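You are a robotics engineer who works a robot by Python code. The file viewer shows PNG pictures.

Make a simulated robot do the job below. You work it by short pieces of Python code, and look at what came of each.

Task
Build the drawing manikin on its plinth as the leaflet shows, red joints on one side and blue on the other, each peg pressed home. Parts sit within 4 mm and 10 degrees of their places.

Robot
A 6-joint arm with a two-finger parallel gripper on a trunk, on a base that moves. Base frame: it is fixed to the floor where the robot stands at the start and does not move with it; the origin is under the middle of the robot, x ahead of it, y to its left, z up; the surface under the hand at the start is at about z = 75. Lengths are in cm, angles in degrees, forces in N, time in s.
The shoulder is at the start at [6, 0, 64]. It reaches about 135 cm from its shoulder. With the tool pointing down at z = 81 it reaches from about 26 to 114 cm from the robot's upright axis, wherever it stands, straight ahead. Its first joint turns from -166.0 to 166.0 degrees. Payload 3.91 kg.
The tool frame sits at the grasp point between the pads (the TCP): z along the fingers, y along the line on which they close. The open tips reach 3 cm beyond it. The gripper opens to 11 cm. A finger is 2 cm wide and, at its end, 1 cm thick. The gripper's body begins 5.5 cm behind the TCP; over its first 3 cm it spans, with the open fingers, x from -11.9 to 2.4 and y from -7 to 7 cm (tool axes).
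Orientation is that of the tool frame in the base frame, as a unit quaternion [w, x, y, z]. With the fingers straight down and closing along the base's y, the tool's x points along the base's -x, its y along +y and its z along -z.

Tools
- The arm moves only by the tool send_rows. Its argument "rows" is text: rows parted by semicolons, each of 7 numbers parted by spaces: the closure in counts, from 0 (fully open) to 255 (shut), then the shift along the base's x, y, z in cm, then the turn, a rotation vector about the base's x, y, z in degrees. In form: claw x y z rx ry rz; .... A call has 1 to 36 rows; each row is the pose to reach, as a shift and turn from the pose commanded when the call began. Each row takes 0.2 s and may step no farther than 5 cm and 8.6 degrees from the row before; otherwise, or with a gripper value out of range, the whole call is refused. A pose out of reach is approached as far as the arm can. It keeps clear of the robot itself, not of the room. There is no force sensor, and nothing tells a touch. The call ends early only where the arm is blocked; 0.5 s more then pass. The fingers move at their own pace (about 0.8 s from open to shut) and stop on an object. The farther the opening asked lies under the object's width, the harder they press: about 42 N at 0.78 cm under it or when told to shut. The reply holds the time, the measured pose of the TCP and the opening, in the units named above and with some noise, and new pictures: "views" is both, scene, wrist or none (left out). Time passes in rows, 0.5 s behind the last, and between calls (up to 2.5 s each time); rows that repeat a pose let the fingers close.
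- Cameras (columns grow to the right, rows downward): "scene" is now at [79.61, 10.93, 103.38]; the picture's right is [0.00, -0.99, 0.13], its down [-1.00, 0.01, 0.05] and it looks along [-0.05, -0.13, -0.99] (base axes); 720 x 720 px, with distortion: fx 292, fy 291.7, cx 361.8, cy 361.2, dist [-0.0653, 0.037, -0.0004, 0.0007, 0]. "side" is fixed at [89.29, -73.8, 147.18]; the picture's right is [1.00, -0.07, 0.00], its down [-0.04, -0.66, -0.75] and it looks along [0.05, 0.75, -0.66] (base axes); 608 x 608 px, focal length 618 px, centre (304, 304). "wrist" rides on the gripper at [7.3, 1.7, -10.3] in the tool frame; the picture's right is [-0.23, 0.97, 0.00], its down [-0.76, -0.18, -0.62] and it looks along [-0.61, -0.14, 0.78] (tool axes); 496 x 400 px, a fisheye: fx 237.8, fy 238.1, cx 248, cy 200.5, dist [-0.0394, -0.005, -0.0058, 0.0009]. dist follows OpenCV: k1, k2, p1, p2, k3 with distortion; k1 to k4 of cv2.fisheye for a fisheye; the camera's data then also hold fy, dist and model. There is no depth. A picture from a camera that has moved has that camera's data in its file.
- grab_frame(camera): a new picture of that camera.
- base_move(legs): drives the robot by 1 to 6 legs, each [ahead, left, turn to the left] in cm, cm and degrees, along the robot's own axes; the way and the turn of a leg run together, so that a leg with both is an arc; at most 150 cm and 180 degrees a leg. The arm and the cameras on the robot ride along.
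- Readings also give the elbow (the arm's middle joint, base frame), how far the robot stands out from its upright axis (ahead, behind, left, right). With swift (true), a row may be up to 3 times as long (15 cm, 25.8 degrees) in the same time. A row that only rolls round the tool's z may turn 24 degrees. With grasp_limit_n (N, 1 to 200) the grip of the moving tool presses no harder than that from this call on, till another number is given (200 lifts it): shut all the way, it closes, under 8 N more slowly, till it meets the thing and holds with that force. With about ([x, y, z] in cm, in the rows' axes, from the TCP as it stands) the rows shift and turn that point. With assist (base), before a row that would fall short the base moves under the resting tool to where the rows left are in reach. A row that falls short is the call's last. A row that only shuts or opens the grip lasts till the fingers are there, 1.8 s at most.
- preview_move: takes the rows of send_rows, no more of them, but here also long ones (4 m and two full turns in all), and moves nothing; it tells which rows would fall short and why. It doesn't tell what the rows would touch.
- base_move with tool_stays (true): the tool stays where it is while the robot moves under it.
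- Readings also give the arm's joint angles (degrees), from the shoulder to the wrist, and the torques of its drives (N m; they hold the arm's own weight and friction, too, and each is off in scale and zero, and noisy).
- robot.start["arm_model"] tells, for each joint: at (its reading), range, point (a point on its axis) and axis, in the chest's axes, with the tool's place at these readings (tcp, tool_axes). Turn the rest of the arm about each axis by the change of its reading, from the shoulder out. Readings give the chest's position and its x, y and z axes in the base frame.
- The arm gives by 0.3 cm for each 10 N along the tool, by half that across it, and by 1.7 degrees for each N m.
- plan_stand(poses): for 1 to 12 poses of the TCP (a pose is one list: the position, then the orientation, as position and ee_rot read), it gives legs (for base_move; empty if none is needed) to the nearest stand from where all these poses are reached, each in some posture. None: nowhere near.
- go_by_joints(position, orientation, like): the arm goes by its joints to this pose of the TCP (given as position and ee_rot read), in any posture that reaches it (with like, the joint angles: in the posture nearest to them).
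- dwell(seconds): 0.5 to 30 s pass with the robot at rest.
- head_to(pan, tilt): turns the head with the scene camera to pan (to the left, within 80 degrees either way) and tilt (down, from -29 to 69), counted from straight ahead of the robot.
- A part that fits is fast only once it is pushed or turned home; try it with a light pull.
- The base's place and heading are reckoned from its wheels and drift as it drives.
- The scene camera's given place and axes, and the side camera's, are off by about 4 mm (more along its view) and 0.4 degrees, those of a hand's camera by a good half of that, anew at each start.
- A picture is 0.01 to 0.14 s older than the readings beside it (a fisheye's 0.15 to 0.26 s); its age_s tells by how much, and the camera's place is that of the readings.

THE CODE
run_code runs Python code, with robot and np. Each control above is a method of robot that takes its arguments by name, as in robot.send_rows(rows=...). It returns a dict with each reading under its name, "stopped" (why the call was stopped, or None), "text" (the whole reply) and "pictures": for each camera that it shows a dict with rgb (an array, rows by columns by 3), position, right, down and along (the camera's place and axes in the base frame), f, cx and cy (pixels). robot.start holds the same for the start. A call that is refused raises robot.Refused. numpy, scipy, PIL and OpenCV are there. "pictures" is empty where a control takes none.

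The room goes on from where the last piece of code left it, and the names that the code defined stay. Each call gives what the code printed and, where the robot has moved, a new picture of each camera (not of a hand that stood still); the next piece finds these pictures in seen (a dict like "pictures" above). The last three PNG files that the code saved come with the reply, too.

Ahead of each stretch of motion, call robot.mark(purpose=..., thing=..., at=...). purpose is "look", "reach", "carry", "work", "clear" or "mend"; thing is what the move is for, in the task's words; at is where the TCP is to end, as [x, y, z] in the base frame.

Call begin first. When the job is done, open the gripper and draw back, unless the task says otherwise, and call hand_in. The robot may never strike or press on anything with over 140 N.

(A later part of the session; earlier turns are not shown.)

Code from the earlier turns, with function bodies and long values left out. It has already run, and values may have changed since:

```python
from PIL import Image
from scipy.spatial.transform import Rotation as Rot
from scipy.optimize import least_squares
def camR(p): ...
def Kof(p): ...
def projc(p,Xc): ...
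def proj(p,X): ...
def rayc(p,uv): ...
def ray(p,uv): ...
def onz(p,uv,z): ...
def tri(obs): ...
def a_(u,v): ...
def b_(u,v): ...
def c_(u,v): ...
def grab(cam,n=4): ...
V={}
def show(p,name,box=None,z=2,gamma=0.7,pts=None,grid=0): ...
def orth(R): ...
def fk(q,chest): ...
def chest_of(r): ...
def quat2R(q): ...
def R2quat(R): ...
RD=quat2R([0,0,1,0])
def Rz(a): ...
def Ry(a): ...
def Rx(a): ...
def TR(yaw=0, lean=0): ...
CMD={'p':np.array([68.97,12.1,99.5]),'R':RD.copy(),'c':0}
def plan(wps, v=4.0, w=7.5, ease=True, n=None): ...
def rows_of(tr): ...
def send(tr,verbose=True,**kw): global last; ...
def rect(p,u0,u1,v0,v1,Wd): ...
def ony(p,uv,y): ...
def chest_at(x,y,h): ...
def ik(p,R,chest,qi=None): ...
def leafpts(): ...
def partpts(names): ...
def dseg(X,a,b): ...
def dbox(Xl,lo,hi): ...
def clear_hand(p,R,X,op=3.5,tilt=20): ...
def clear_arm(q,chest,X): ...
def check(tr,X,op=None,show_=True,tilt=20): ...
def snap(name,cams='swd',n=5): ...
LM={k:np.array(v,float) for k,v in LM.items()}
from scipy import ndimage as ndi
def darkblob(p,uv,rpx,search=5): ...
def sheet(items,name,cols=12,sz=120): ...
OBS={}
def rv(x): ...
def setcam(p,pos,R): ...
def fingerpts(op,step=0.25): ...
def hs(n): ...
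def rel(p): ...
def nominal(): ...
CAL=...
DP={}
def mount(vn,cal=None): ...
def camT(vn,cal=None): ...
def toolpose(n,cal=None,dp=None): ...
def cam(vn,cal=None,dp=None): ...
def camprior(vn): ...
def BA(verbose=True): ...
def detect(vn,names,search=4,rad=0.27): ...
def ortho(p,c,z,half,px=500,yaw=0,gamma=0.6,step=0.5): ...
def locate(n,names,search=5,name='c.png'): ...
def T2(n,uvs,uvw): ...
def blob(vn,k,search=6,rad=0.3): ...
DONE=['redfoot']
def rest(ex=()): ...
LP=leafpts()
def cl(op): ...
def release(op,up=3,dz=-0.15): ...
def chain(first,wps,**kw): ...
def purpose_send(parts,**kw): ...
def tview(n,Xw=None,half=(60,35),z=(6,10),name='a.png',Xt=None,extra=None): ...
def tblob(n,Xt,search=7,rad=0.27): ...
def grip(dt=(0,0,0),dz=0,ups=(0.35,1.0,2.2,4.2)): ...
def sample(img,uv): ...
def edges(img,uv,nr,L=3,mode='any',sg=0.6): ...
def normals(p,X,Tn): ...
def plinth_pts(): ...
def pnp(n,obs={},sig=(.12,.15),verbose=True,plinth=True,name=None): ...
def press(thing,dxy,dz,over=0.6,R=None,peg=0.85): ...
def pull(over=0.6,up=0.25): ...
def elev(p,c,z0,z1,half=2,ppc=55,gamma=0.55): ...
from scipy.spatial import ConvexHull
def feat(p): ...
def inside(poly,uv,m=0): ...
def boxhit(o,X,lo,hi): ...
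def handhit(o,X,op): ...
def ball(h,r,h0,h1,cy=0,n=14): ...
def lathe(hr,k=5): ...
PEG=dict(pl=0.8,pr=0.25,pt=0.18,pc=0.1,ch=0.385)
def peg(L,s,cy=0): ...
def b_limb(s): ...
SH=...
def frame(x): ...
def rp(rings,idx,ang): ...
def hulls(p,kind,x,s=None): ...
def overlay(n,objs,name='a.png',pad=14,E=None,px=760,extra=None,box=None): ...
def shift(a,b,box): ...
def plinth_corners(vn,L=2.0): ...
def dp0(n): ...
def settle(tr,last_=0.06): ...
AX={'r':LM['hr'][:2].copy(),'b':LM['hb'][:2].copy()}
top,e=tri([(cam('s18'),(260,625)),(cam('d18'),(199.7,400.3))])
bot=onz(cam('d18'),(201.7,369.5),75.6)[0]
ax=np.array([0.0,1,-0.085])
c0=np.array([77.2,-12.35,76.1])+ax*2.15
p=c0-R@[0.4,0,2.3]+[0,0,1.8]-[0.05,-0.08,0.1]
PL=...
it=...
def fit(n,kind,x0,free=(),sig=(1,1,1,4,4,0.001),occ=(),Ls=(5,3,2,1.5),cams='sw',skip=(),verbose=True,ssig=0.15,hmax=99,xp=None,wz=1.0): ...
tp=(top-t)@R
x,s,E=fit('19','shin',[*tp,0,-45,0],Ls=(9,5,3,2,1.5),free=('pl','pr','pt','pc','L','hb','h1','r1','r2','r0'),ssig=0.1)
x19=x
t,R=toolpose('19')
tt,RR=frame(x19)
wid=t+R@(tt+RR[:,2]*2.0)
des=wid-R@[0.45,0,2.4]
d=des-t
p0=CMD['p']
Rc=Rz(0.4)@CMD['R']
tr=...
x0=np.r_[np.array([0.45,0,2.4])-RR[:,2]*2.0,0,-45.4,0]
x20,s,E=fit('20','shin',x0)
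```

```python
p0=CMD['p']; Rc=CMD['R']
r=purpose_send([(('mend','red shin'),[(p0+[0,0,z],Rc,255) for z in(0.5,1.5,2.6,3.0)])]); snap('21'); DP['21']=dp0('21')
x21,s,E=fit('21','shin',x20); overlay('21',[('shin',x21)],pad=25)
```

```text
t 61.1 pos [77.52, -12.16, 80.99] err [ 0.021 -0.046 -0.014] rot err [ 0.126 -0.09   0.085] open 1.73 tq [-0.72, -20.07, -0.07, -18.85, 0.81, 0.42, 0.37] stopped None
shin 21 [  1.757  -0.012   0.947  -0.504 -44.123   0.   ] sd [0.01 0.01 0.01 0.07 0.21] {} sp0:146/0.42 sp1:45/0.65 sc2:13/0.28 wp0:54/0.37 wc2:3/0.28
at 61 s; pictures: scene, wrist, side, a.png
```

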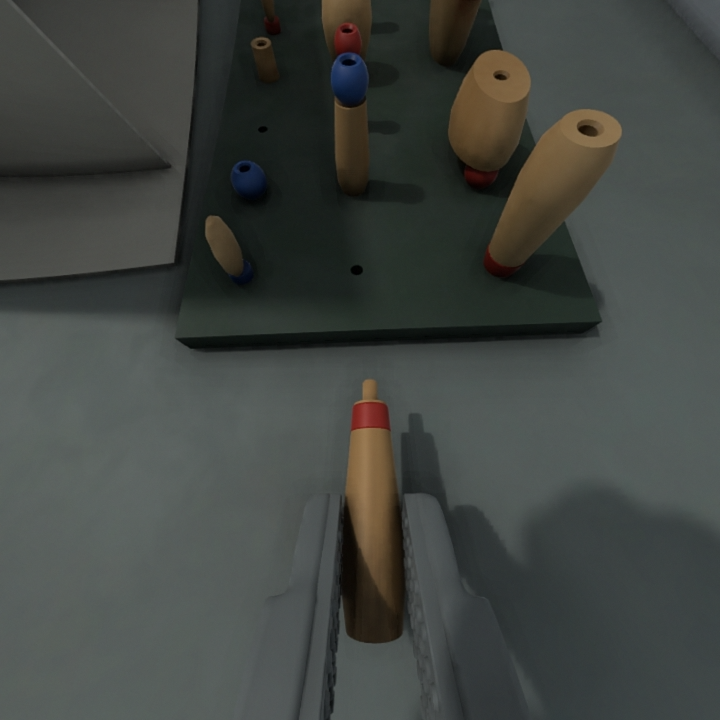

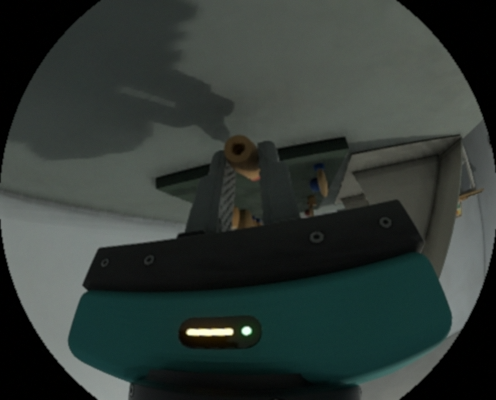

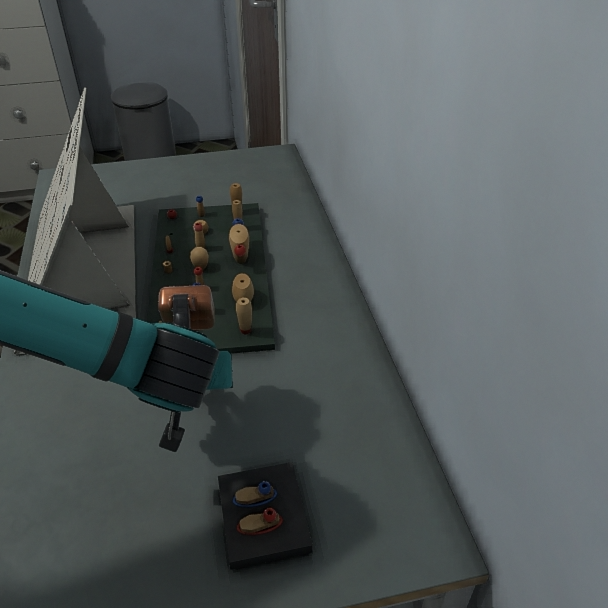

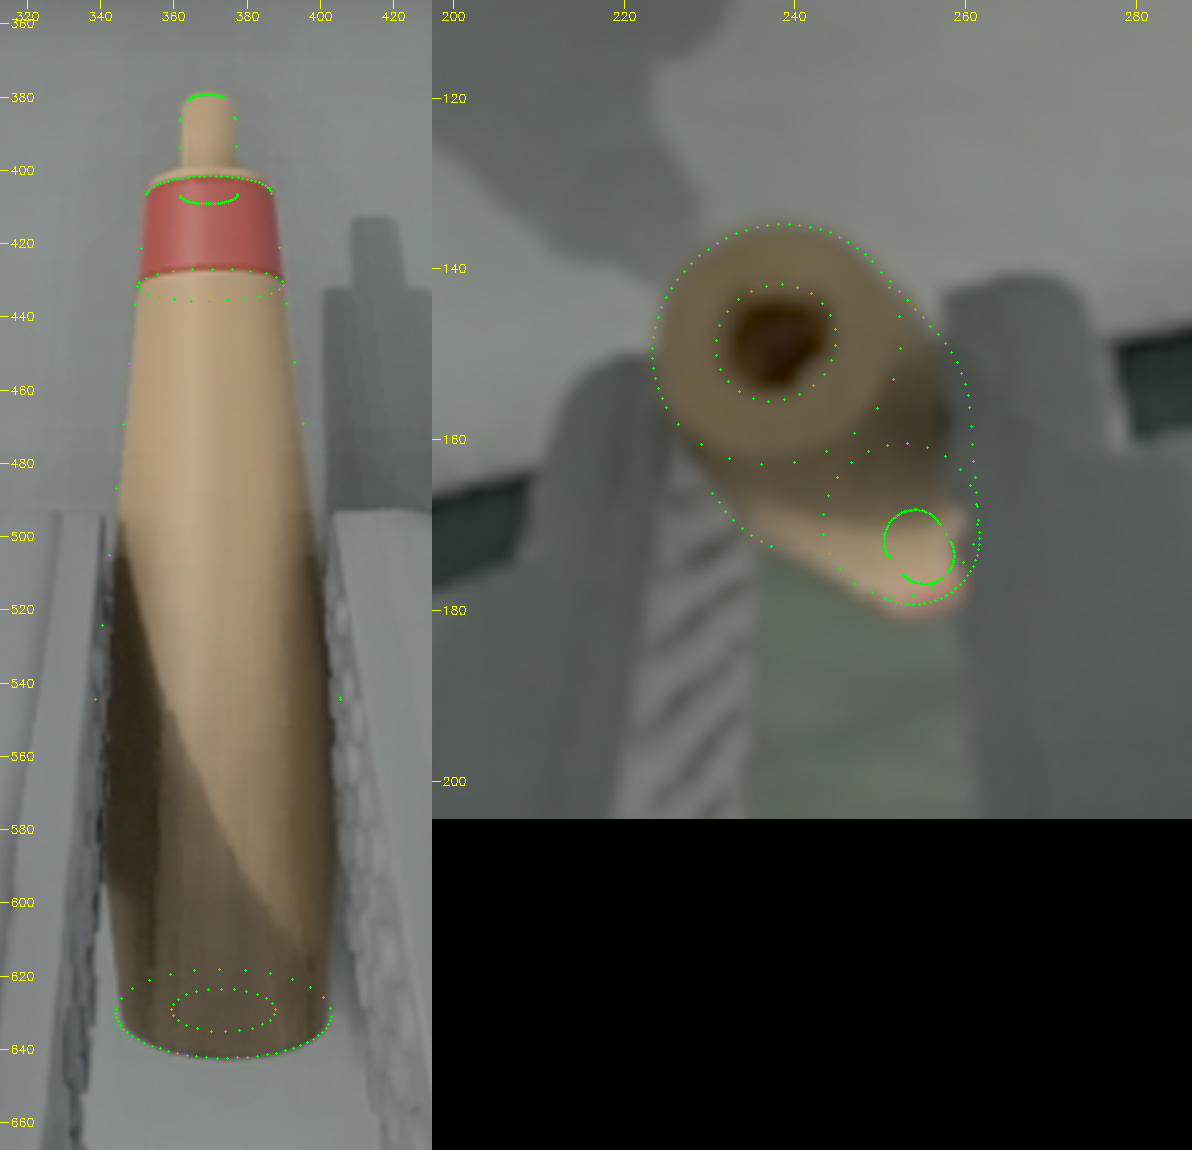

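```python
def feat(p):
    if 'feat2' not in p:
        l=p['rgb'].astype(np.float32); k=100/(ndi.gaussian_filter(l.mean(2),14)+15); p['feat2']=np.dstack([k*(l[...,0]-l[...,1]),k*(l[...,2]-l[...,1]),0.33*k*l.mean(2)]).astype(np.float32)
    return p['feat2']
xa,s,E=fit('19','shin',x19,free=('pl','pr','pt','pc','L','hb','h1','r1','r2','r0'),ssig=0.1); SH['shin'][1].update(s)
xb,_,E=fit('20','shin',x20); x21,_,E=fit('21','shin',x21)
PEG.update(pr=s['pr'],pt=s['pt'],pc=s['pc'])
tt,RR=frame(x21); tip=tt+RR[:,2]*(s['L']+s['pl']); print('tip',tip)
def upright(RR,yaw):
    R=TR(yaw,0); a=R@RR[:,2]; v=np.cross(a,[0,0,-1.]); return Rot.from_rotvec(v/np.linalg.norm(v)*np.arcsin(min(1,np.linalg.norm(v)))).as_matrix()@R if np.linalg.norm(v)>1e-9 else R
R=upright(RR,62); p=np.r_[AX['r'],79.05+1.0]-R@tip-[0.08,-0.05,0.05]; print(p)
tr=settle(plan([((80,-18,86),TR(82,15)),(p+[-1.2,2.5,2.0],TR(66,-36)),(p,R,None,1.6)]))
check(tr,LP); check(tr,rest()); check(tr+[(p-[0,0,2],R,255)],PL,op=1.8)
print(np.array([q+Q@tip for q,Q,c in tr]).round(1)); print(robot.preview_move(rows=rows_of(tr))['text'])
```

```text
shin 19 [  3.541  -0.358   1.71   -0.443 -45.339  -0.   ] sd [0.01 0.   0.01 0.06 0.29] {'pl': 0.976, 'pr': 0.268, 'pt': 0.181, 'pc': 0.232, 'L': 6.282, 'hb': 5.385, 'h1': 1.882, 'r1': 0.997, 'r2': 0.595, 'r0': 0.799} sp0:186/0.22 sp1:46/0.05 sc2:14/0.07 wp0:92/0.37 wc2:6/0.72
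shin 20 [  1.791  -0.026   0.971  -0.585 -45.399   0.   ] sd [0.01 0.   0.01 0.06 0.18] {} sp0:152/0.21 sp1:48/0.11 sc2:14/0.05 wp0:74/0.46 wc2:2/0.49
shin 21 [  1.784  -0.018   0.97   -0.55  -45.234   0.   ] sd [0.01 0.   0.01 0.06 0.2 ] {} sp0:154/0.33 sp1:48/0.04 sc2:14/0.18 wp0:74/0.45 wc2:2/0.38
tip [-3.369  0.045  6.08 ]
[ 88.195 -31.623  86.674]
rows 15 {'fore': 23.5, 'wrist': 24.7, 'body': 21.0, 'neck': 25.0, 'wcam': 27.5, 'scam': 17.2, 'brk': 20.1, 'fing': 24.1} q end [ -7.  14.   0. 101. -36.  93. -48.] j6 max 93.0 j7 -108.0 -48.0
rows 15 {'fore': 24.8, 'wrist': 21.3, 'body': 15.3, 'neck': 19.3, 'wcam': 22.1, 'scam': 10.3, 'brk': 18.4, 'fing': 11.7} q end [ -7.  14.   0. 101. -36.  93. -48.] j6 max 93.0 j7 -108.0 -48.0
rows 16 {'fore': 21.1, 'wrist': 16.2, 'body': 8.9, 'neck': 12.4, 'wcam': 7.6, 'scam': 3.5, 'brk': 11.5, 'fing': 2.9} q end [ -7.  15.   0. 103. -36.  92. -46.] j6 max 93.0 j7 -108.0 -46.0
[[ 77.9  -6.7  79. ]
 [ 78.8  -8.8  80. ]
 [ 79.7 -10.9  80.7]
 [ 80.6 -13.1  81. ]
 [ 81.5 -15.4  81. ]
 [ 82.4 -17.7  81.1]
 [ 83.4 -20.1  81.2]
 [ 84.3 -22.5  81.4]
 [ 85.2 -24.8  81.5]
 [ 85.9 -27.1  81.6]
 [ 86.5 -29.3  81.7]
 [ 86.9 -31.1  81.5]
 [ 87.2 -32.7  80.5]
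 [ 87.3 -33.3  80. ]
 [ 87.3 -33.3  80. ]]
every row is in reach
at 61 s; pictures: scene, wrist, side
```

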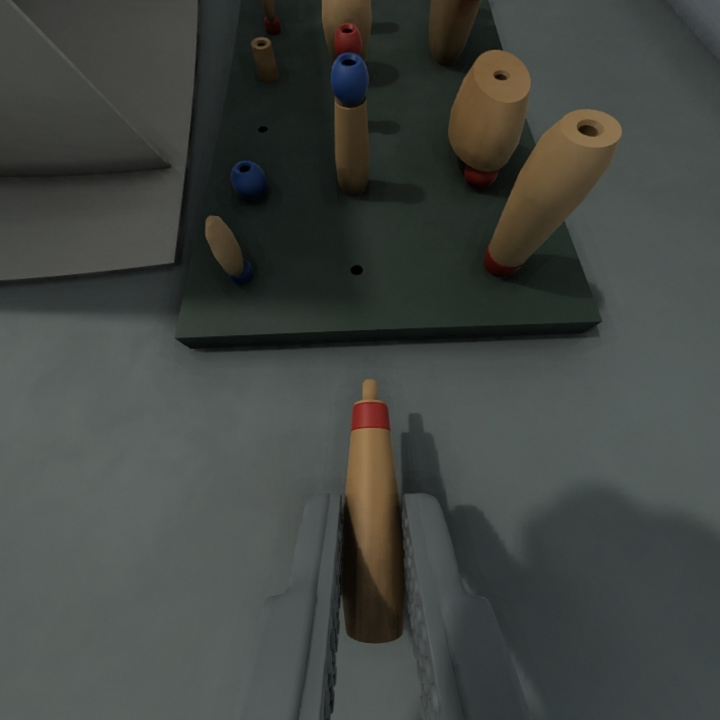

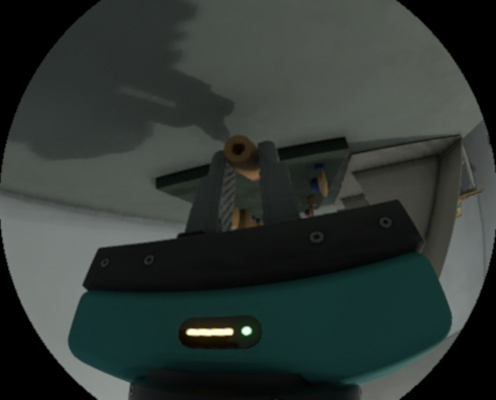

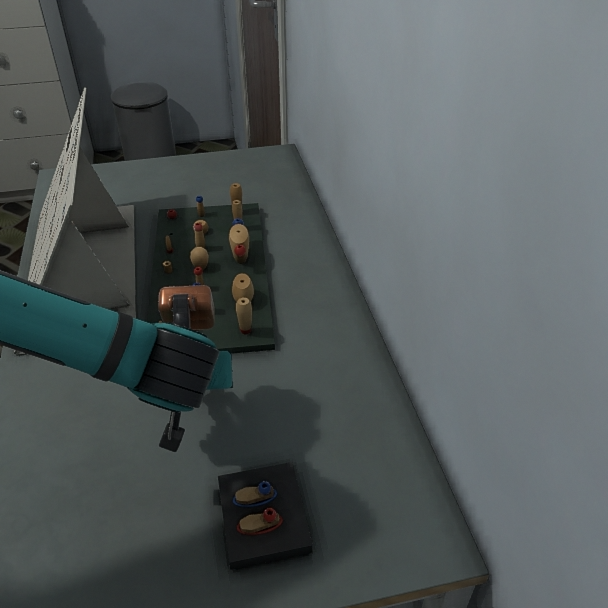

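```python
r=purpose_send([(('carry','red shin'),tr)]); snap('22'); DP['22']=dp0('22')
def b_ball(s):
    rt=np.sqrt(max(s['rb']**2-s['hc']**2,0.01))
    return [ball(s['hc'],s['rb'],0,s['hc']+s['rb']*s.get('fr',0.75),n=22)],[((0,0,0,s['ch'],s['ch']),'all','s'),((0,0,0,rt,rt),'near','s')]
SH['ankle']=(b_ball,dict(rb=0.76,hc=0.6,fr=0.7))
def to_tool(n,top,yaw=0):
    t,R=toolpose(n); M=R.T@Rz(yaw)@RD; z=M[:,2]; v=np.cross([0,0,1.],z); a=np.degrees(np.arctan2(np.linalg.norm(v),z[2])); v=v/max(np.linalg.norm(v),1e-9)*a
    Q=rv(v).T@M; return np.r_[(np.array(top)-t)@R,v[0],v[1],np.degrees(np.arctan2(Q[1,0],Q[0,0]))]
def to_world(n,x,h=0):
    t,R=toolpose(n); tt,RR=frame(x); return t+R@(tt+RR[:,2]*h),R@RR
xh,_,E=fit('22','shin',x21)
xa,sa,E=fit('22','ankle',to_tool('22',np.r_[AX['r'],79.08]),free=('rb','hc'),sig=(.5,.5,.5,.2,.2,.001),occ=[('shin',xh)],Ls=(7,4,2,1.5))
overlay('22',[('shin',xh),('ankle',xa,sa)],pad=25)
S_=SH['shin'][1]; tipw,Rw=to_world('22',xh,S_['L']+S_['pl']); hw,_=to_world('22',xa); print('tip',tipw,'hole',hw,'diff',tipw-hw,'axis',Rw[:,2])
```

```text
t 64.6 pos [88.15, -31.62, 86.76] err [-0.045  0.003  0.086] rot err [ 0.458  0.209 -0.046] open 1.73 tq [-0.61, -36.15, -0.11, -19.62, -0.63, 0.68, 0.32] stopped None
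shin 22 [  1.813  -0.015   0.942  -0.494 -44.276   0.   ] sd [0.01 0.   0.01 0.07 0.24] {} sp0:148/0.50 sp1:48/0.13 sc2:14/0.92 wp0:68/0.52 wc2:3/0.76
ankle 22 [ -3.943  -0.083   6.655  -0.133 -44.913  62.082] sd [0.01 0.   0.03 0.21 0.21] {'rb': 0.766, 'hc': 0.619} sp0:113/0.22 sc0:28/0.56 sc1:13/0.22 wp0:21/0.06
tip [ 87.211 -33.395  80.08 ] hole [ 87.38  -33.345  79.228] diff [-0.169 -0.049  0.853] axis [-0.01  -0.008 -1.   ]
at 65 s; pictures: scene, wrist, side, a.png
```

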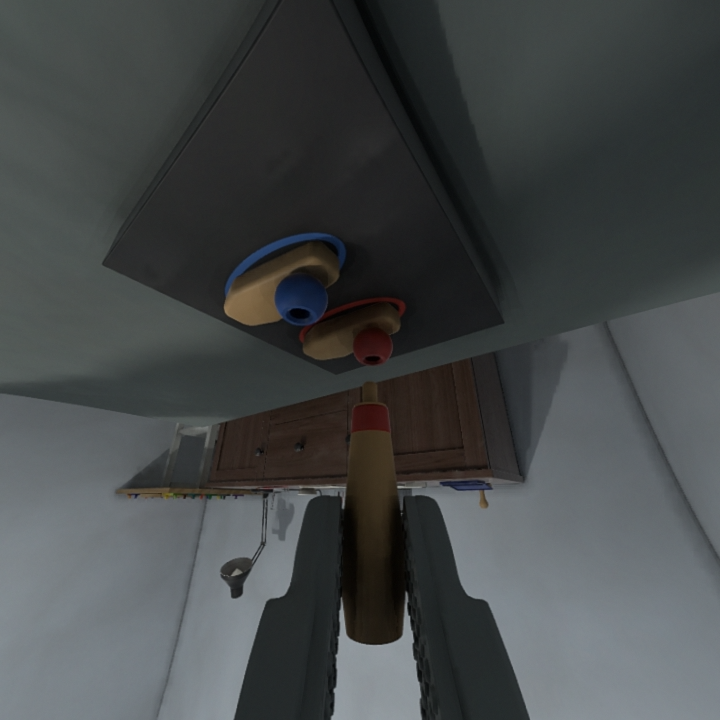

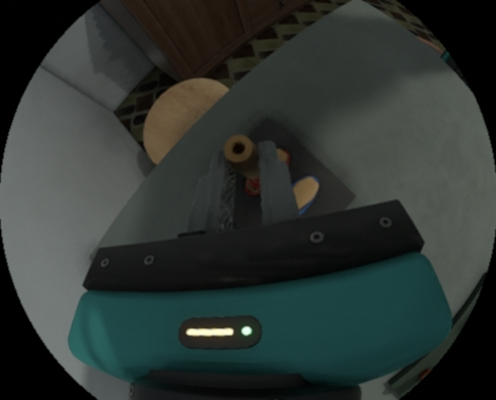

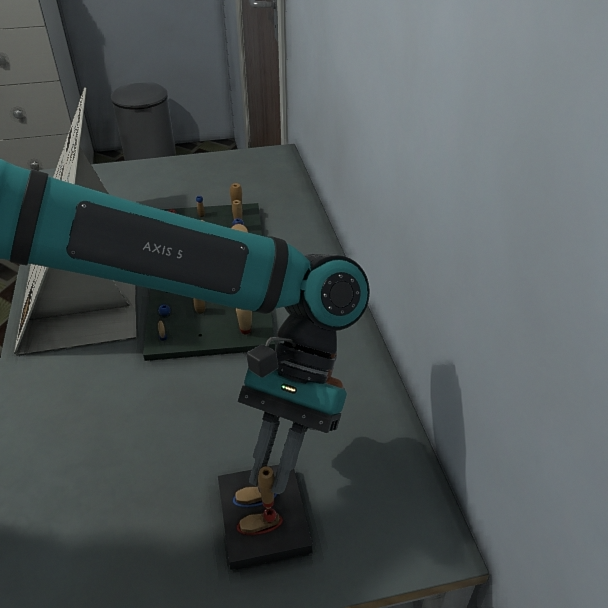

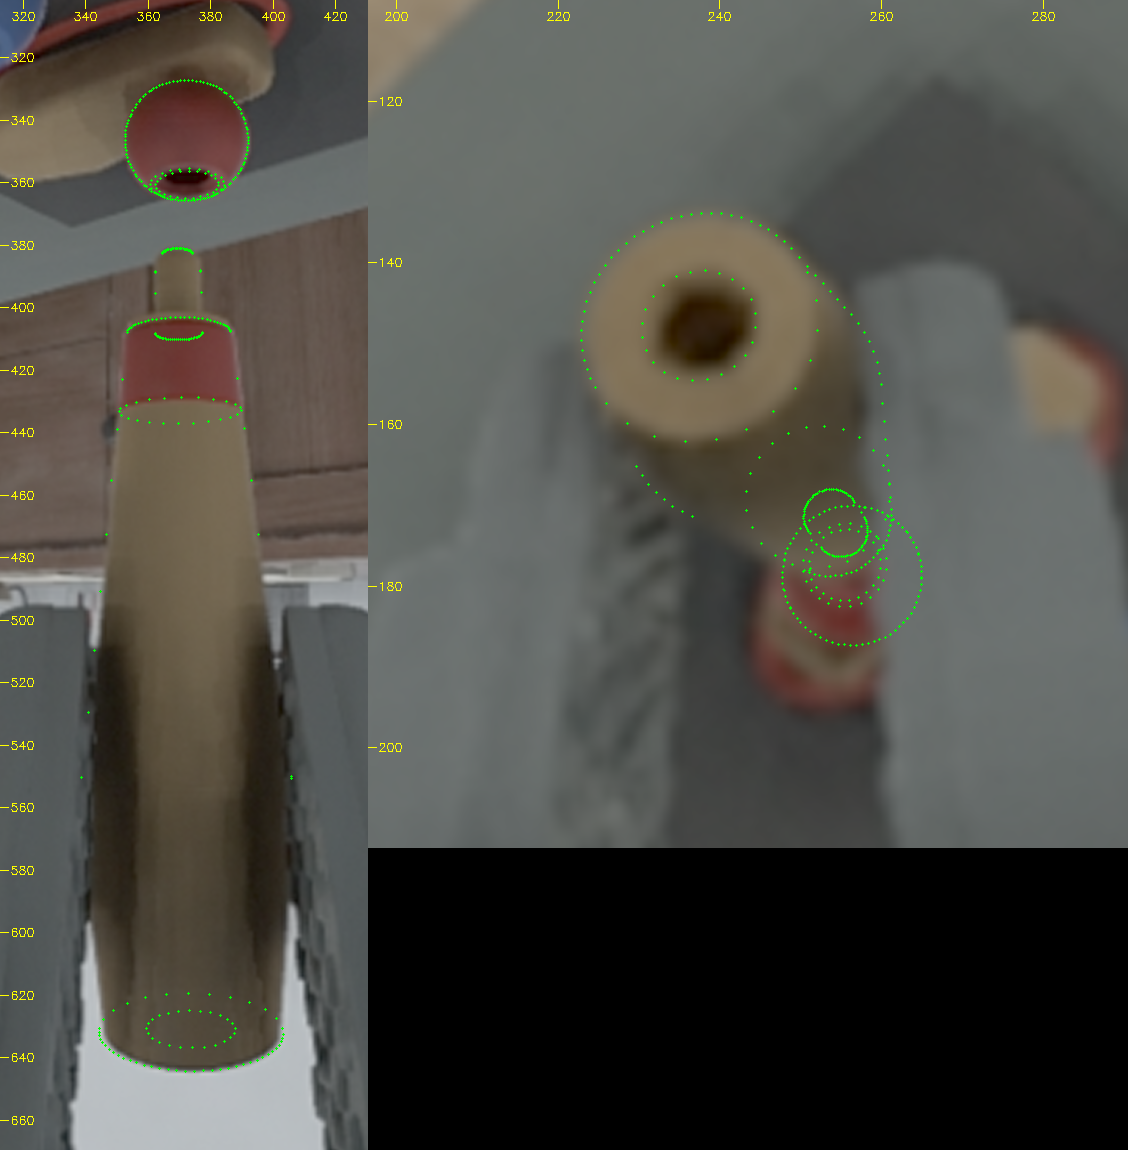

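```python
SAG={}
_mount=mount
def mount(vn,cal=None):
    a,b=_mount(vn,cal)
    if vn[0]=='s' and vn[1:] in SAG:
        Q=Ry(SAG[vn[1:]]); pv=np.array([-8.6,0,-12.6]); a=pv+Q@(a-pv); b=Q@b
    return a,b
def tipv(n):
    p=setcam(V['s'+n],*_mount('s'+n)); op=V['s'+n]['open']; a,b,c=CAL['f']
    X=np.array([(-a,s*(op/2+b+d),c) for s in(-1,1) for d in(0.1,0.15,0.2,0.25,0.45,0.55)]); uv=proj(p,X)
    off,m=edges(p['rgb'].astype(np.float32),uv,np.tile([0,1.],(len(uv),1)),3); return np.median(off[m>1.5]) if (m>1.5).any() else np.nan
for n in('3','6','7','13','17','18','19','20','21','22'): print(n,round(tipv(n),2),end='; ')
def sag(n,ref):
    SAG.pop(n,None); dv=tipv(n)-ref; SAG[n]=0.1; X=(-0.98,1,2.95); k=(proj(camT('s'+n),X)-proj(setcam(V['s'+n],*_mount('s'+n)),X))[0,1]/0.1; SAG[n]=float(np.nan_to_num(dv/k)); return SAG[n]
REFV=np.mean([tipv(n) for n in('3','7','13','17','18')])
print([round(sag(n,REFV),3) for n in('19','20','21','22')])
BA(False)
x21,_,E=fit('21','shin',x21); xh,_,E=fit('22','shin',x21)
xa,sa,E=fit('22','ankle',xa,free=('rb','hc'),sig=(.5,.5,.5,.2,.2,.001),occ=[('shin',xh)],Ls=(3,2,1.5))
for x_ in(x21,xh):
    tipw,Rw=to_world('22',x_,S_['L']+S_['pl']); hw,_=to_world('22',xa); print('tip',tipw,'hole',hw,'diff',tipw-hw,'axis',Rw[:,2])
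def dview(n,pts,name='b.png',half=22):
    uv=proj(cam('d'+n),pts); m=np.round(uv.mean(0)); show(V['d'+n],name,(m[0]-half,m[1]-half*1.4,m[0]+half,m[1]+half*1.4),400/half,0.55,pts=uv,grid=10)
dview('22',[tipw,hw,to_world('22',xh)[0],to_world('22',xh,6.28)[0]],half=24)
```

```text
3 -0.53; 6 -0.47; 7 -0.65; 13 -0.81; 17 -0.92; 18 -0.61; 19 -2.29; 20 -2.19; 21 -2.06; 22 0.17; [0.154, 0.145, 0.132, -0.085]
shin 21 [  1.818  -0.018   0.955  -0.547 -45.253   0.   ] sd [0.01 0.   0.01 0.06 0.25] {} sp0:154/0.33 sp1:48/0.10 sc2:14/0.17 wp0:74/0.70 wc2:2/0.51
shin 22 [  1.811  -0.019   0.976  -0.531 -44.621   0.   ] sd [0.02 0.   0.01 0.07 0.28] {} sp0:152/0.46 sp1:47/0.16 sc2:14/0.73 wp0:68/0.52 wc2:4/0.59
ankle 22 [ -3.966  -0.084   6.69   -0.097 -44.881  62.082] sd [0.01 0.   0.03 0.21 0.2 ] {'rb': 0.768, 'hc': 0.622} sp0:113/0.23 sc0:28/0.55 sc1:13/0.21 wp0:21/0.07
tip [ 87.261 -33.295  80.074] hole [ 87.378 -33.353  79.187] diff [-0.117  0.059  0.887] axis [-0.003  0.008 -1.   ]
tip [ 87.221 -33.375  80.055] hole [ 87.378 -33.353  79.187] diff [-0.157 -0.022  0.868] axis [-0.008 -0.002 -1.   ]
at 65 s; pictures: b.png
```

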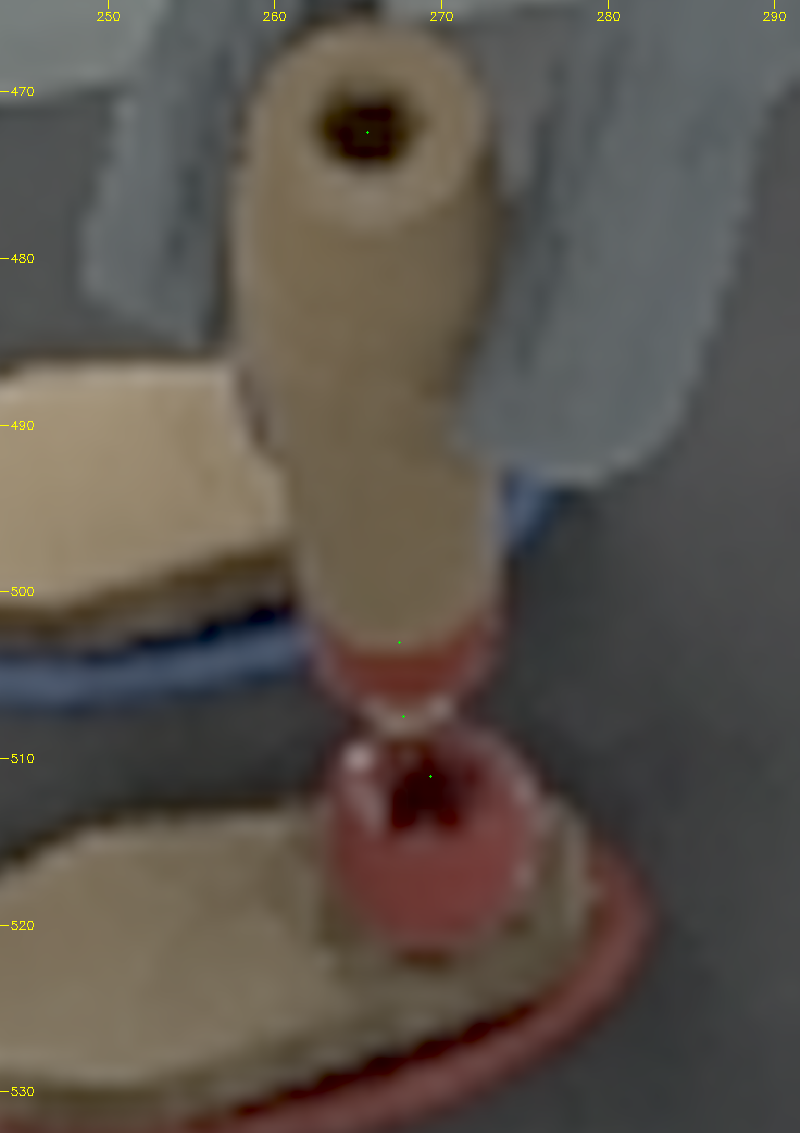

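```python
R=CMD['R']; p0=CMD['p']+[0.12,-0.05,0]
r=purpose_send([(('work','red shin'),[(p0-[0,0,z],R,255) for z in(0.3,0.65,0.9,1.15,1.38,1.42)])]); snap('23'); DP['23']=dp0('23'); sag('23',REFV)
xh2,_,E=fit('23','shin',xh,skip=(1,),sig=(.2,.2,.2,1,1,.001))
xa2,sa,E=fit('23','ankle',to_tool('23',hw),sig=(.3,.3,.3,.2,.2,.001),occ=[('shin',xh2)],Ls=(5,3,2,1.5))
overlay('23',[('shin',xh2),('ankle',xa2)],pad=25)
b,Rw=to_world('23',xh2,6.4); hw2,_=to_world('23',xa2); print('shoulder-hole',b-hw2,Rw[:,2])
```

```text
t 66.0 pos [88.27, -31.66, 85.27] err [-0.045  0.013  0.016] rot err [0.29  0.283 0.023] open 1.73 tq [-1.95, -36.28, -0.06, -18.68, -0.5, 0.53, 0.38] stopped None
shin 23 [  1.802  -0.013   0.962  -0.399 -44.033   0.   ] sd [0.01 0.   0.01 0.08 0.22] {} sp0:148/0.34 sc2:14/0.56 wp0:68/0.39 wc2:3/0.80
ankle 23 [ -2.994   0.033   5.7    -0.245 -45.04   62.106] sd [0.01 0.   0.03 0.2  0.23] {} sp0:95/0.32 sc0:7/0.23 sc1:5/0.48 wp0:21/0.42
shoulder-hole [-0.066 -0.133  0.343] [-0.011 -0.015 -1.   ]
at 66 s; pictures: scene, wrist, side, a.png
```

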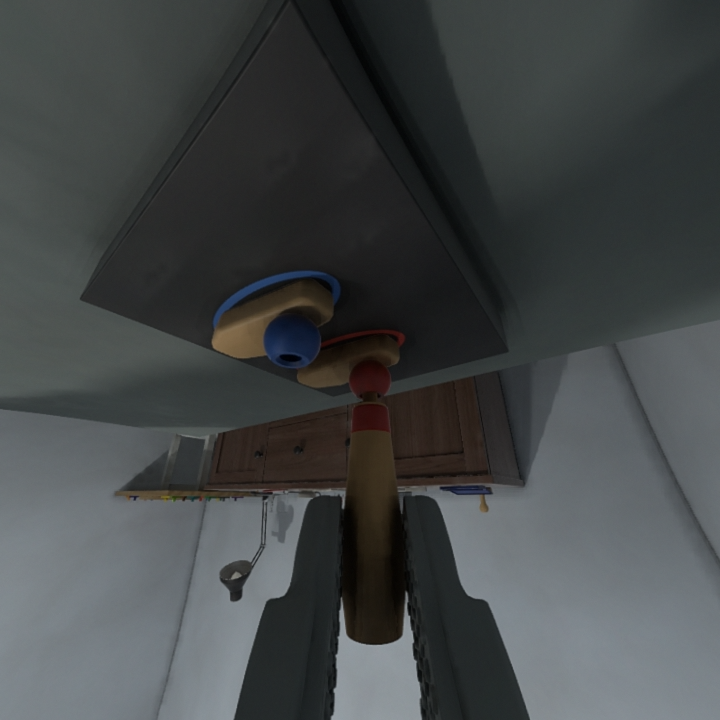

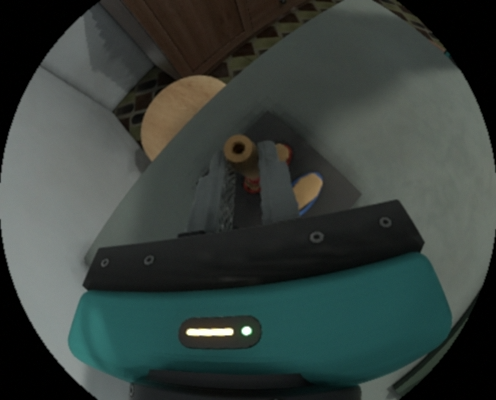

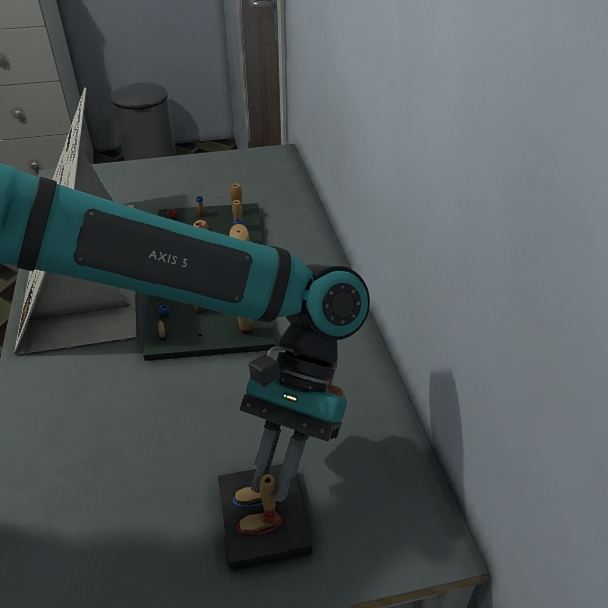

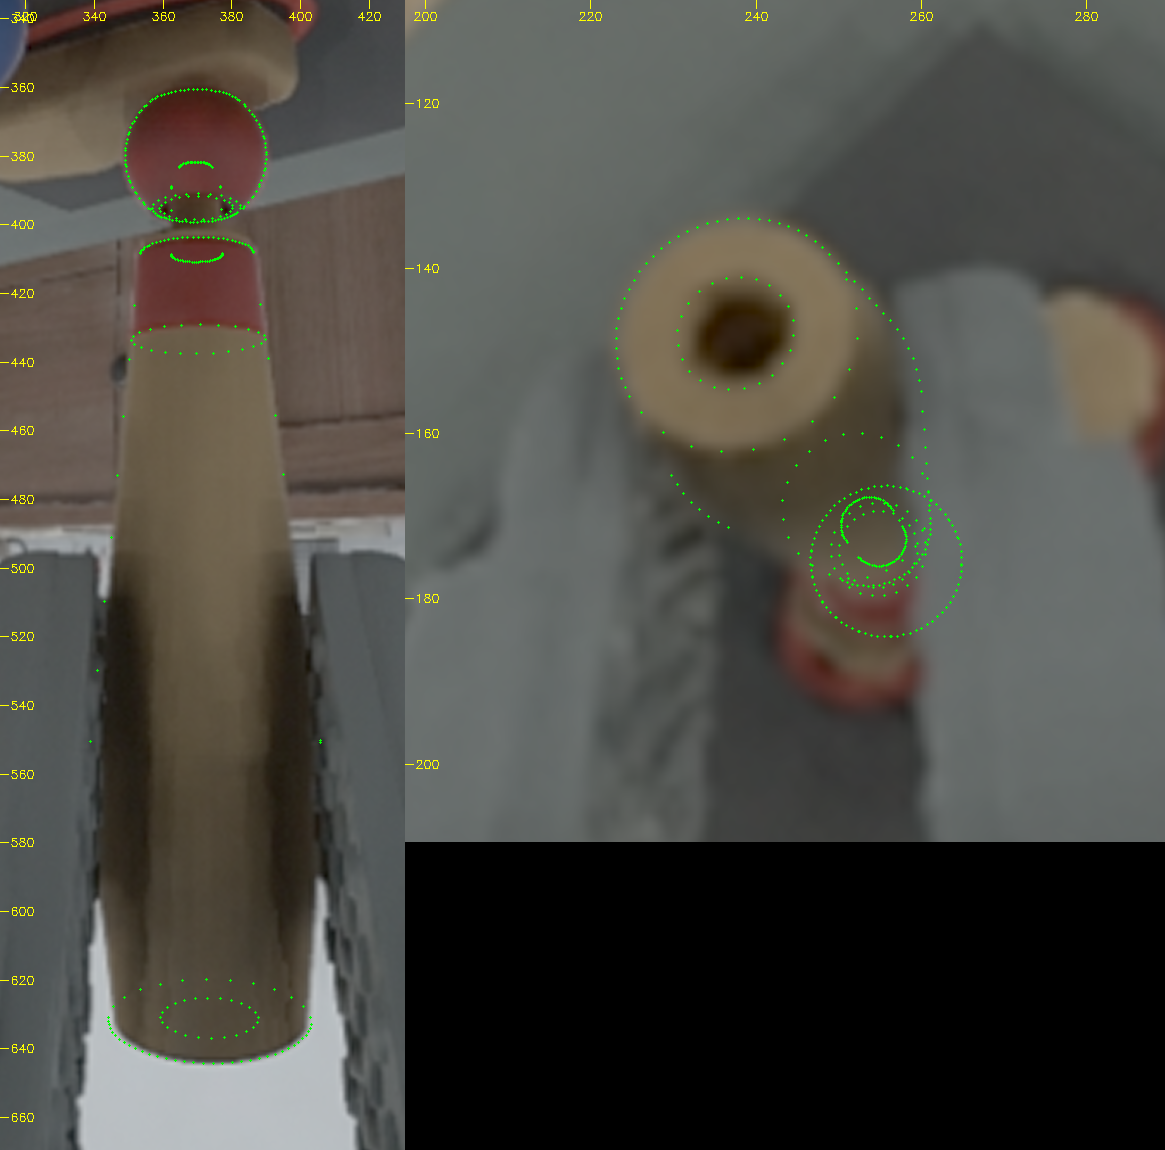

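```python
R=CMD['R']; p0=CMD['p'].copy()
r=purpose_send([(('work','red shin'),[(p0-np.array([0.03*a,0.055*a,z]),R,255) for z,a in((0.2,0),(0.4,0.2),(0.6,0.7),(0.76,1))])]); snap('24'); DP['24']=dp0('24'); sag('24',REFV)
Image.fromarray(np.hstack([show(V[k],None,(330,345,410,445),7,0.55,grid=10) for k in('s23','s24')])).save('a.png')
print(shift(V['s23'],V['s24'],(345,415,395,445)),shift(V['s23'],V['s24'],(260,330,325,372)))
```

```text
t 66.9 pos [88.32, -31.68, 84.89] err [0.035 0.048 0.396] rot err [0.122 0.357 0.092] open 1.73 tq [-2.38, -30.24, -0.15, -16.4, 0.28, -1.34, 0.33] stopped None
(array([0.11, 0.12], dtype=float32), 0.984) (array([-1.2,  1.6], dtype=float32), 0.377)
at 67 s; pictures: scene, wrist, side, a.png
```

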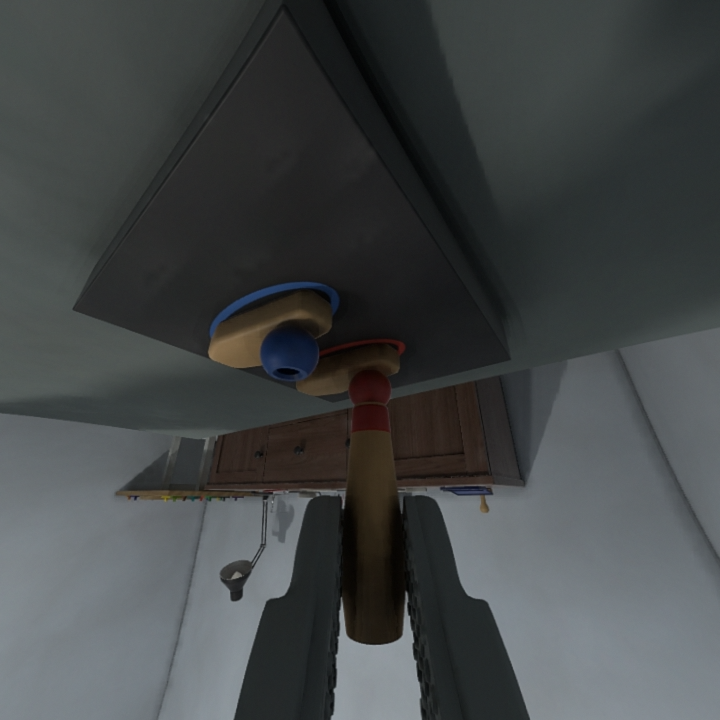

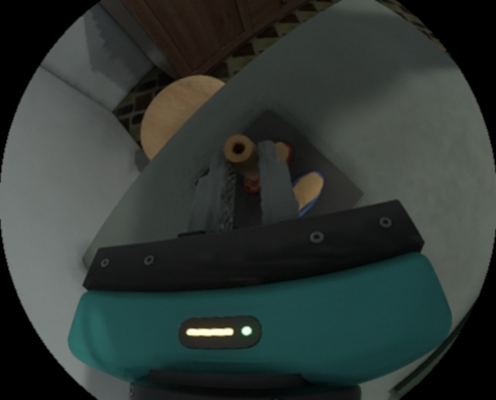

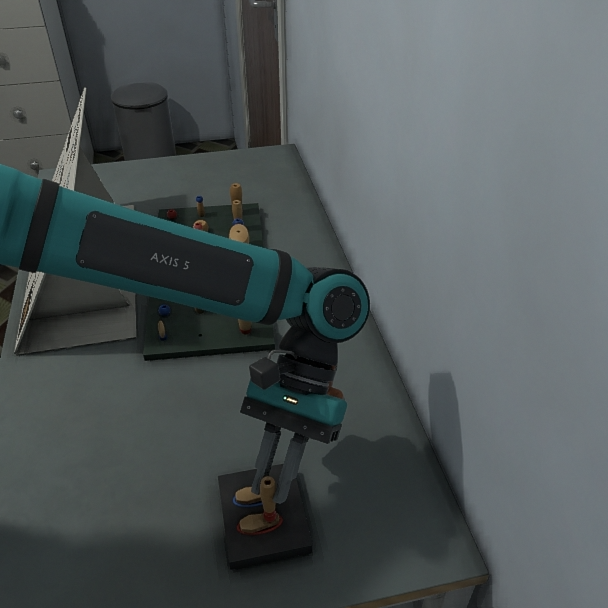

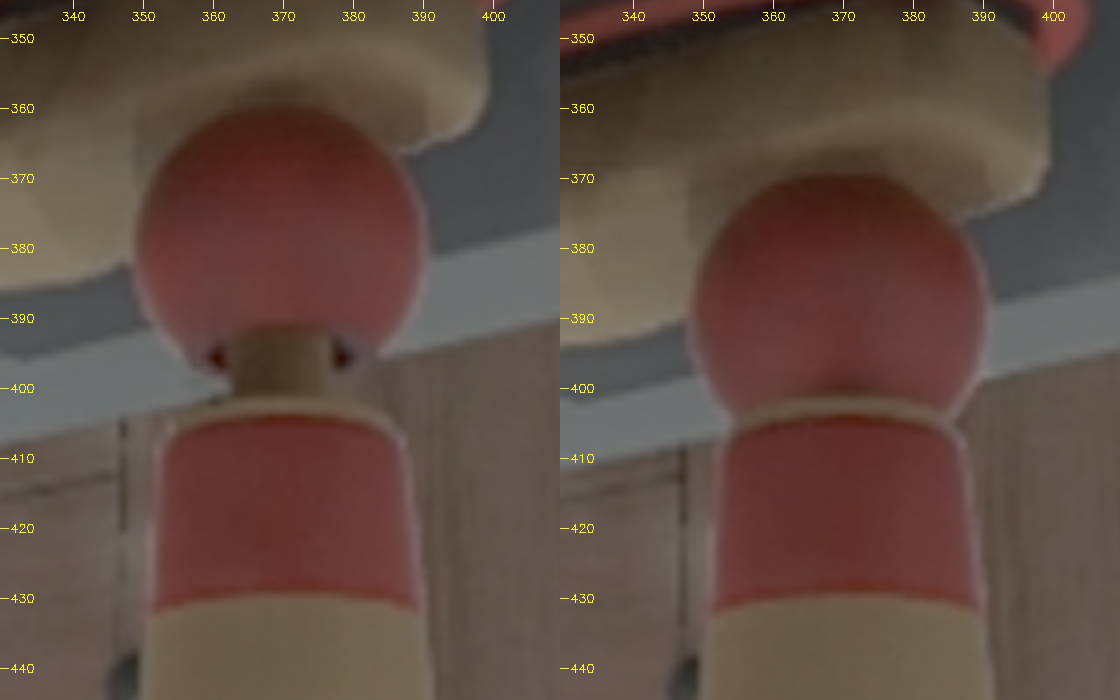

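```python
R=CMD['R']; p0=CMD['p']+[0.04,0.06,0]
r=purpose_send([(('work','red shin'),[(p0+[0,0,z],R,255) for z in(0.35,0.62,0.66)])]); snap('25')
Image.fromarray(np.hstack([show(V[k],None,(330,345,410,445),7,0.55,grid=10) for k in('s24','s25')])).save('a.png')
print(shift(V['s24'],V['s25'],(345,415,395,445)),shift(V['s24'],V['s25'],(255,325,325,385)))
```

```text
t 67.6 pos [88.33, -31.72, 84.9] err [ 0.005 -0.052 -0.254] rot err [ 0.493  0.476 -0.258] open 1.73 tq [-1.43, -40.11, 0.08, -23.35, -1.57, 0.35, 0.33] stopped None
(array([0.03, 0.07], dtype=float32), 0.973) (array([-0.07, -0.62], dtype=float32), 0.992)
at 68 s; pictures: scene, wrist, side, a.png
```

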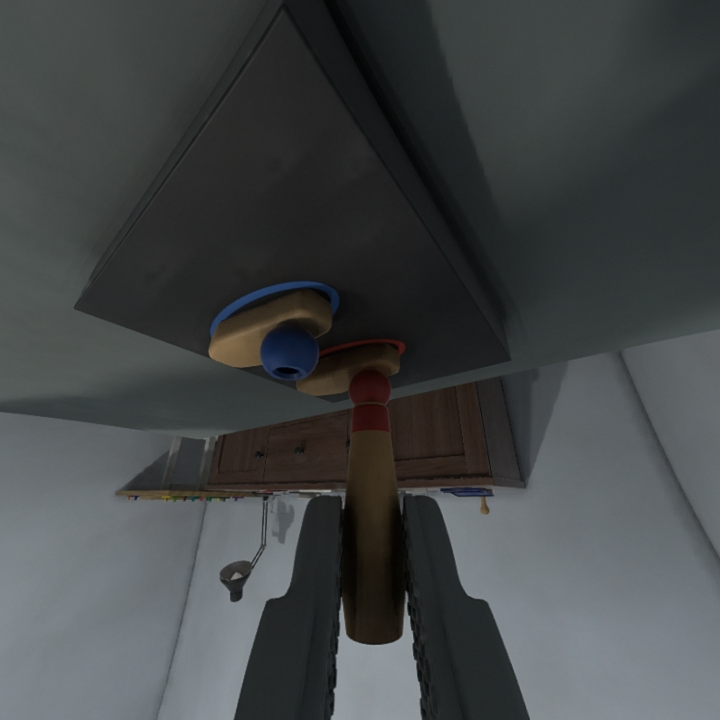

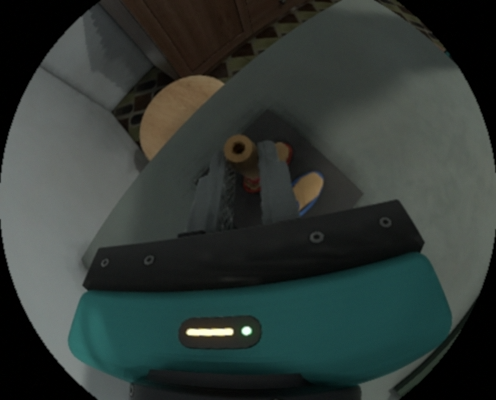

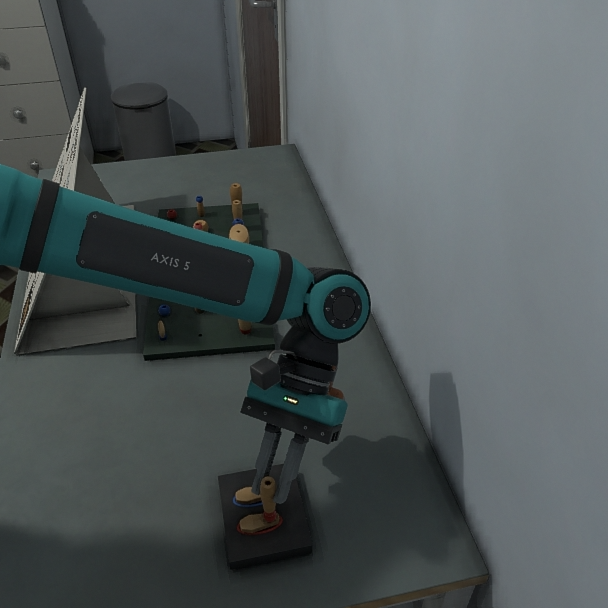

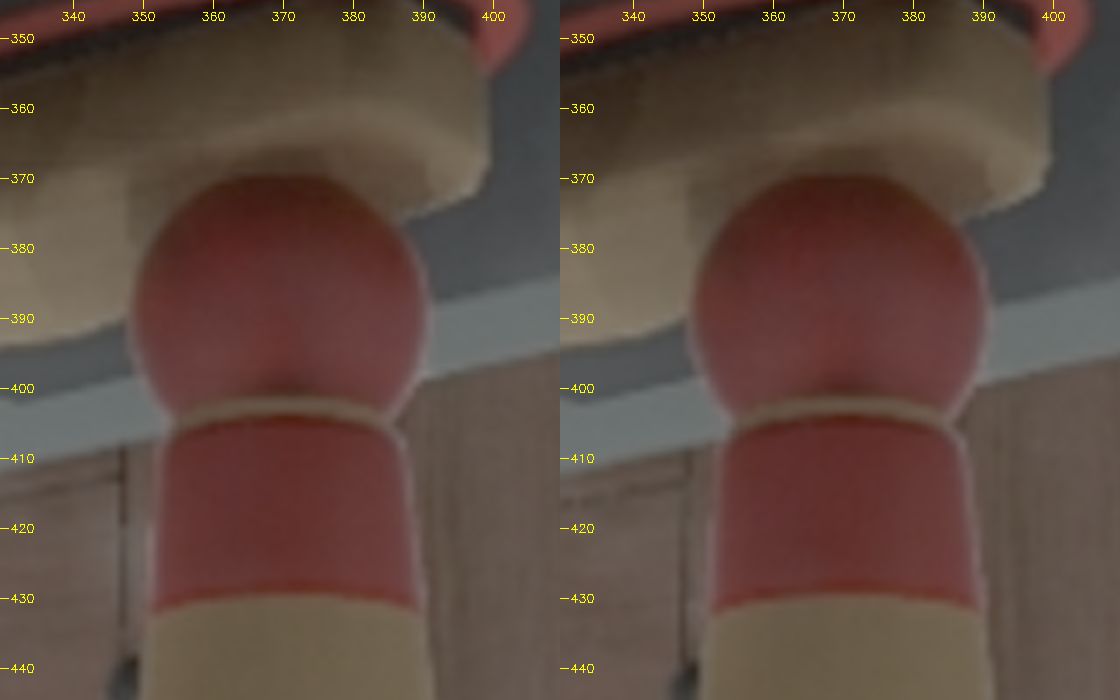

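```python
def release(op,up=3,dz=-0.25,along=False):
    R=CMD['R']; p=CMD['p']+[0,0,dz]; c=cl(op); u=-R[:,2] if along else np.array([0,0,1.])
    return [(p,R,c),(p,R,c),(p+u*up*0.3,R,c),(p+u*up,R,c)]
R=TR(62,0); p=np.r_[LM['blueshin'][:2],82.4]-[0.08,-0.05,0.12]
rl=release(2.9,3.2,along=True)
tr=settle(chain(rl,[((87,-12,91),TR(62,-20),cl(3.3)),((83.5,18,90.5),R),(p+[0.1,-1.2,6.3],R),(p+[0,0,3.3],R,None,2.5),(p,R,None,1.8)]))
check(tr,LP); check(tr,rest(['blueshin']))
r=purpose_send([(('clear','red shin'),tr[:4]),(('reach','blue shin'),tr[4:])])
def look(n,cams='swd'):
    snap(n,cams); DP[n]=dp0(n); sag(n,REFV)
look('26')
x,s,E=fit('26','shin',to_tool('26',LM['blueshin']+[0,0,0.1])*[1,1,1,1,1,0],sig=(1,1,1,0.5,0.5,0.001),skip=(1,),Ls=(8,4,2,1.5)); x26=x
overlay('26',[('shin',x)],pad=25); print(to_world('26',x)[0],LM['blueshin'])
```

```text
rows 25 {'fore': 6.9, 'wrist': 18.8, 'body': 16.4, 'neck': 19.9, 'wcam': 14.9, 'scam': 24.5, 'brk': 22.2, 'fing': 19.4} q end [-45.  25.   0.  84.   0.  71. -17.] j6 max 95.0 j7 -47.0 -17.0
rows 25 {'fore': 18.5, 'wrist': 15.8, 'body': 5.0, 'neck': 8.6, 'wcam': 9.6, 'scam': 3.1, 'brk': 10.3, 'fing': 2.4} q end [-45.  25.   0.  84.   0.  71. -17.] j6 max 95.0 j7 -47.0 -17.0
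t 69.7 pos [89.23, -29.74, 87.19] err [-0.138 -0.091  0.033] rot err [ 0.203 -0.068 -0.001] open 2.92 tq [-0.77, -37.74, -0.03, -19.02, -0.75, 0.56, 0.38] stopped None
t 74.2 pos [82.68, 31.25, 82.29] err [ 0.039 -0.049  0.01 ] rot err [0.196 0.118 0.262] open 3.35 tq [-0.94, -47.56, -0.1, -20.42, 0.01, -0.26, 0.35] stopped None
shin 26 [-0.152 -0.144 -0.475 -0.033 -0.271  0.   ] sd [0.01 0.   0.   0.06 0.09] {} sp0:183/0.35 sc0:36/0.77 sc1:11/0.84 sc2:14/0.08 wp0:90/0.36 wc2:14/0.39
[82.835 31.296 82.729] [82.721 31.249 82.696]
at 74 s; pictures: scene, wrist, side, a.png
```

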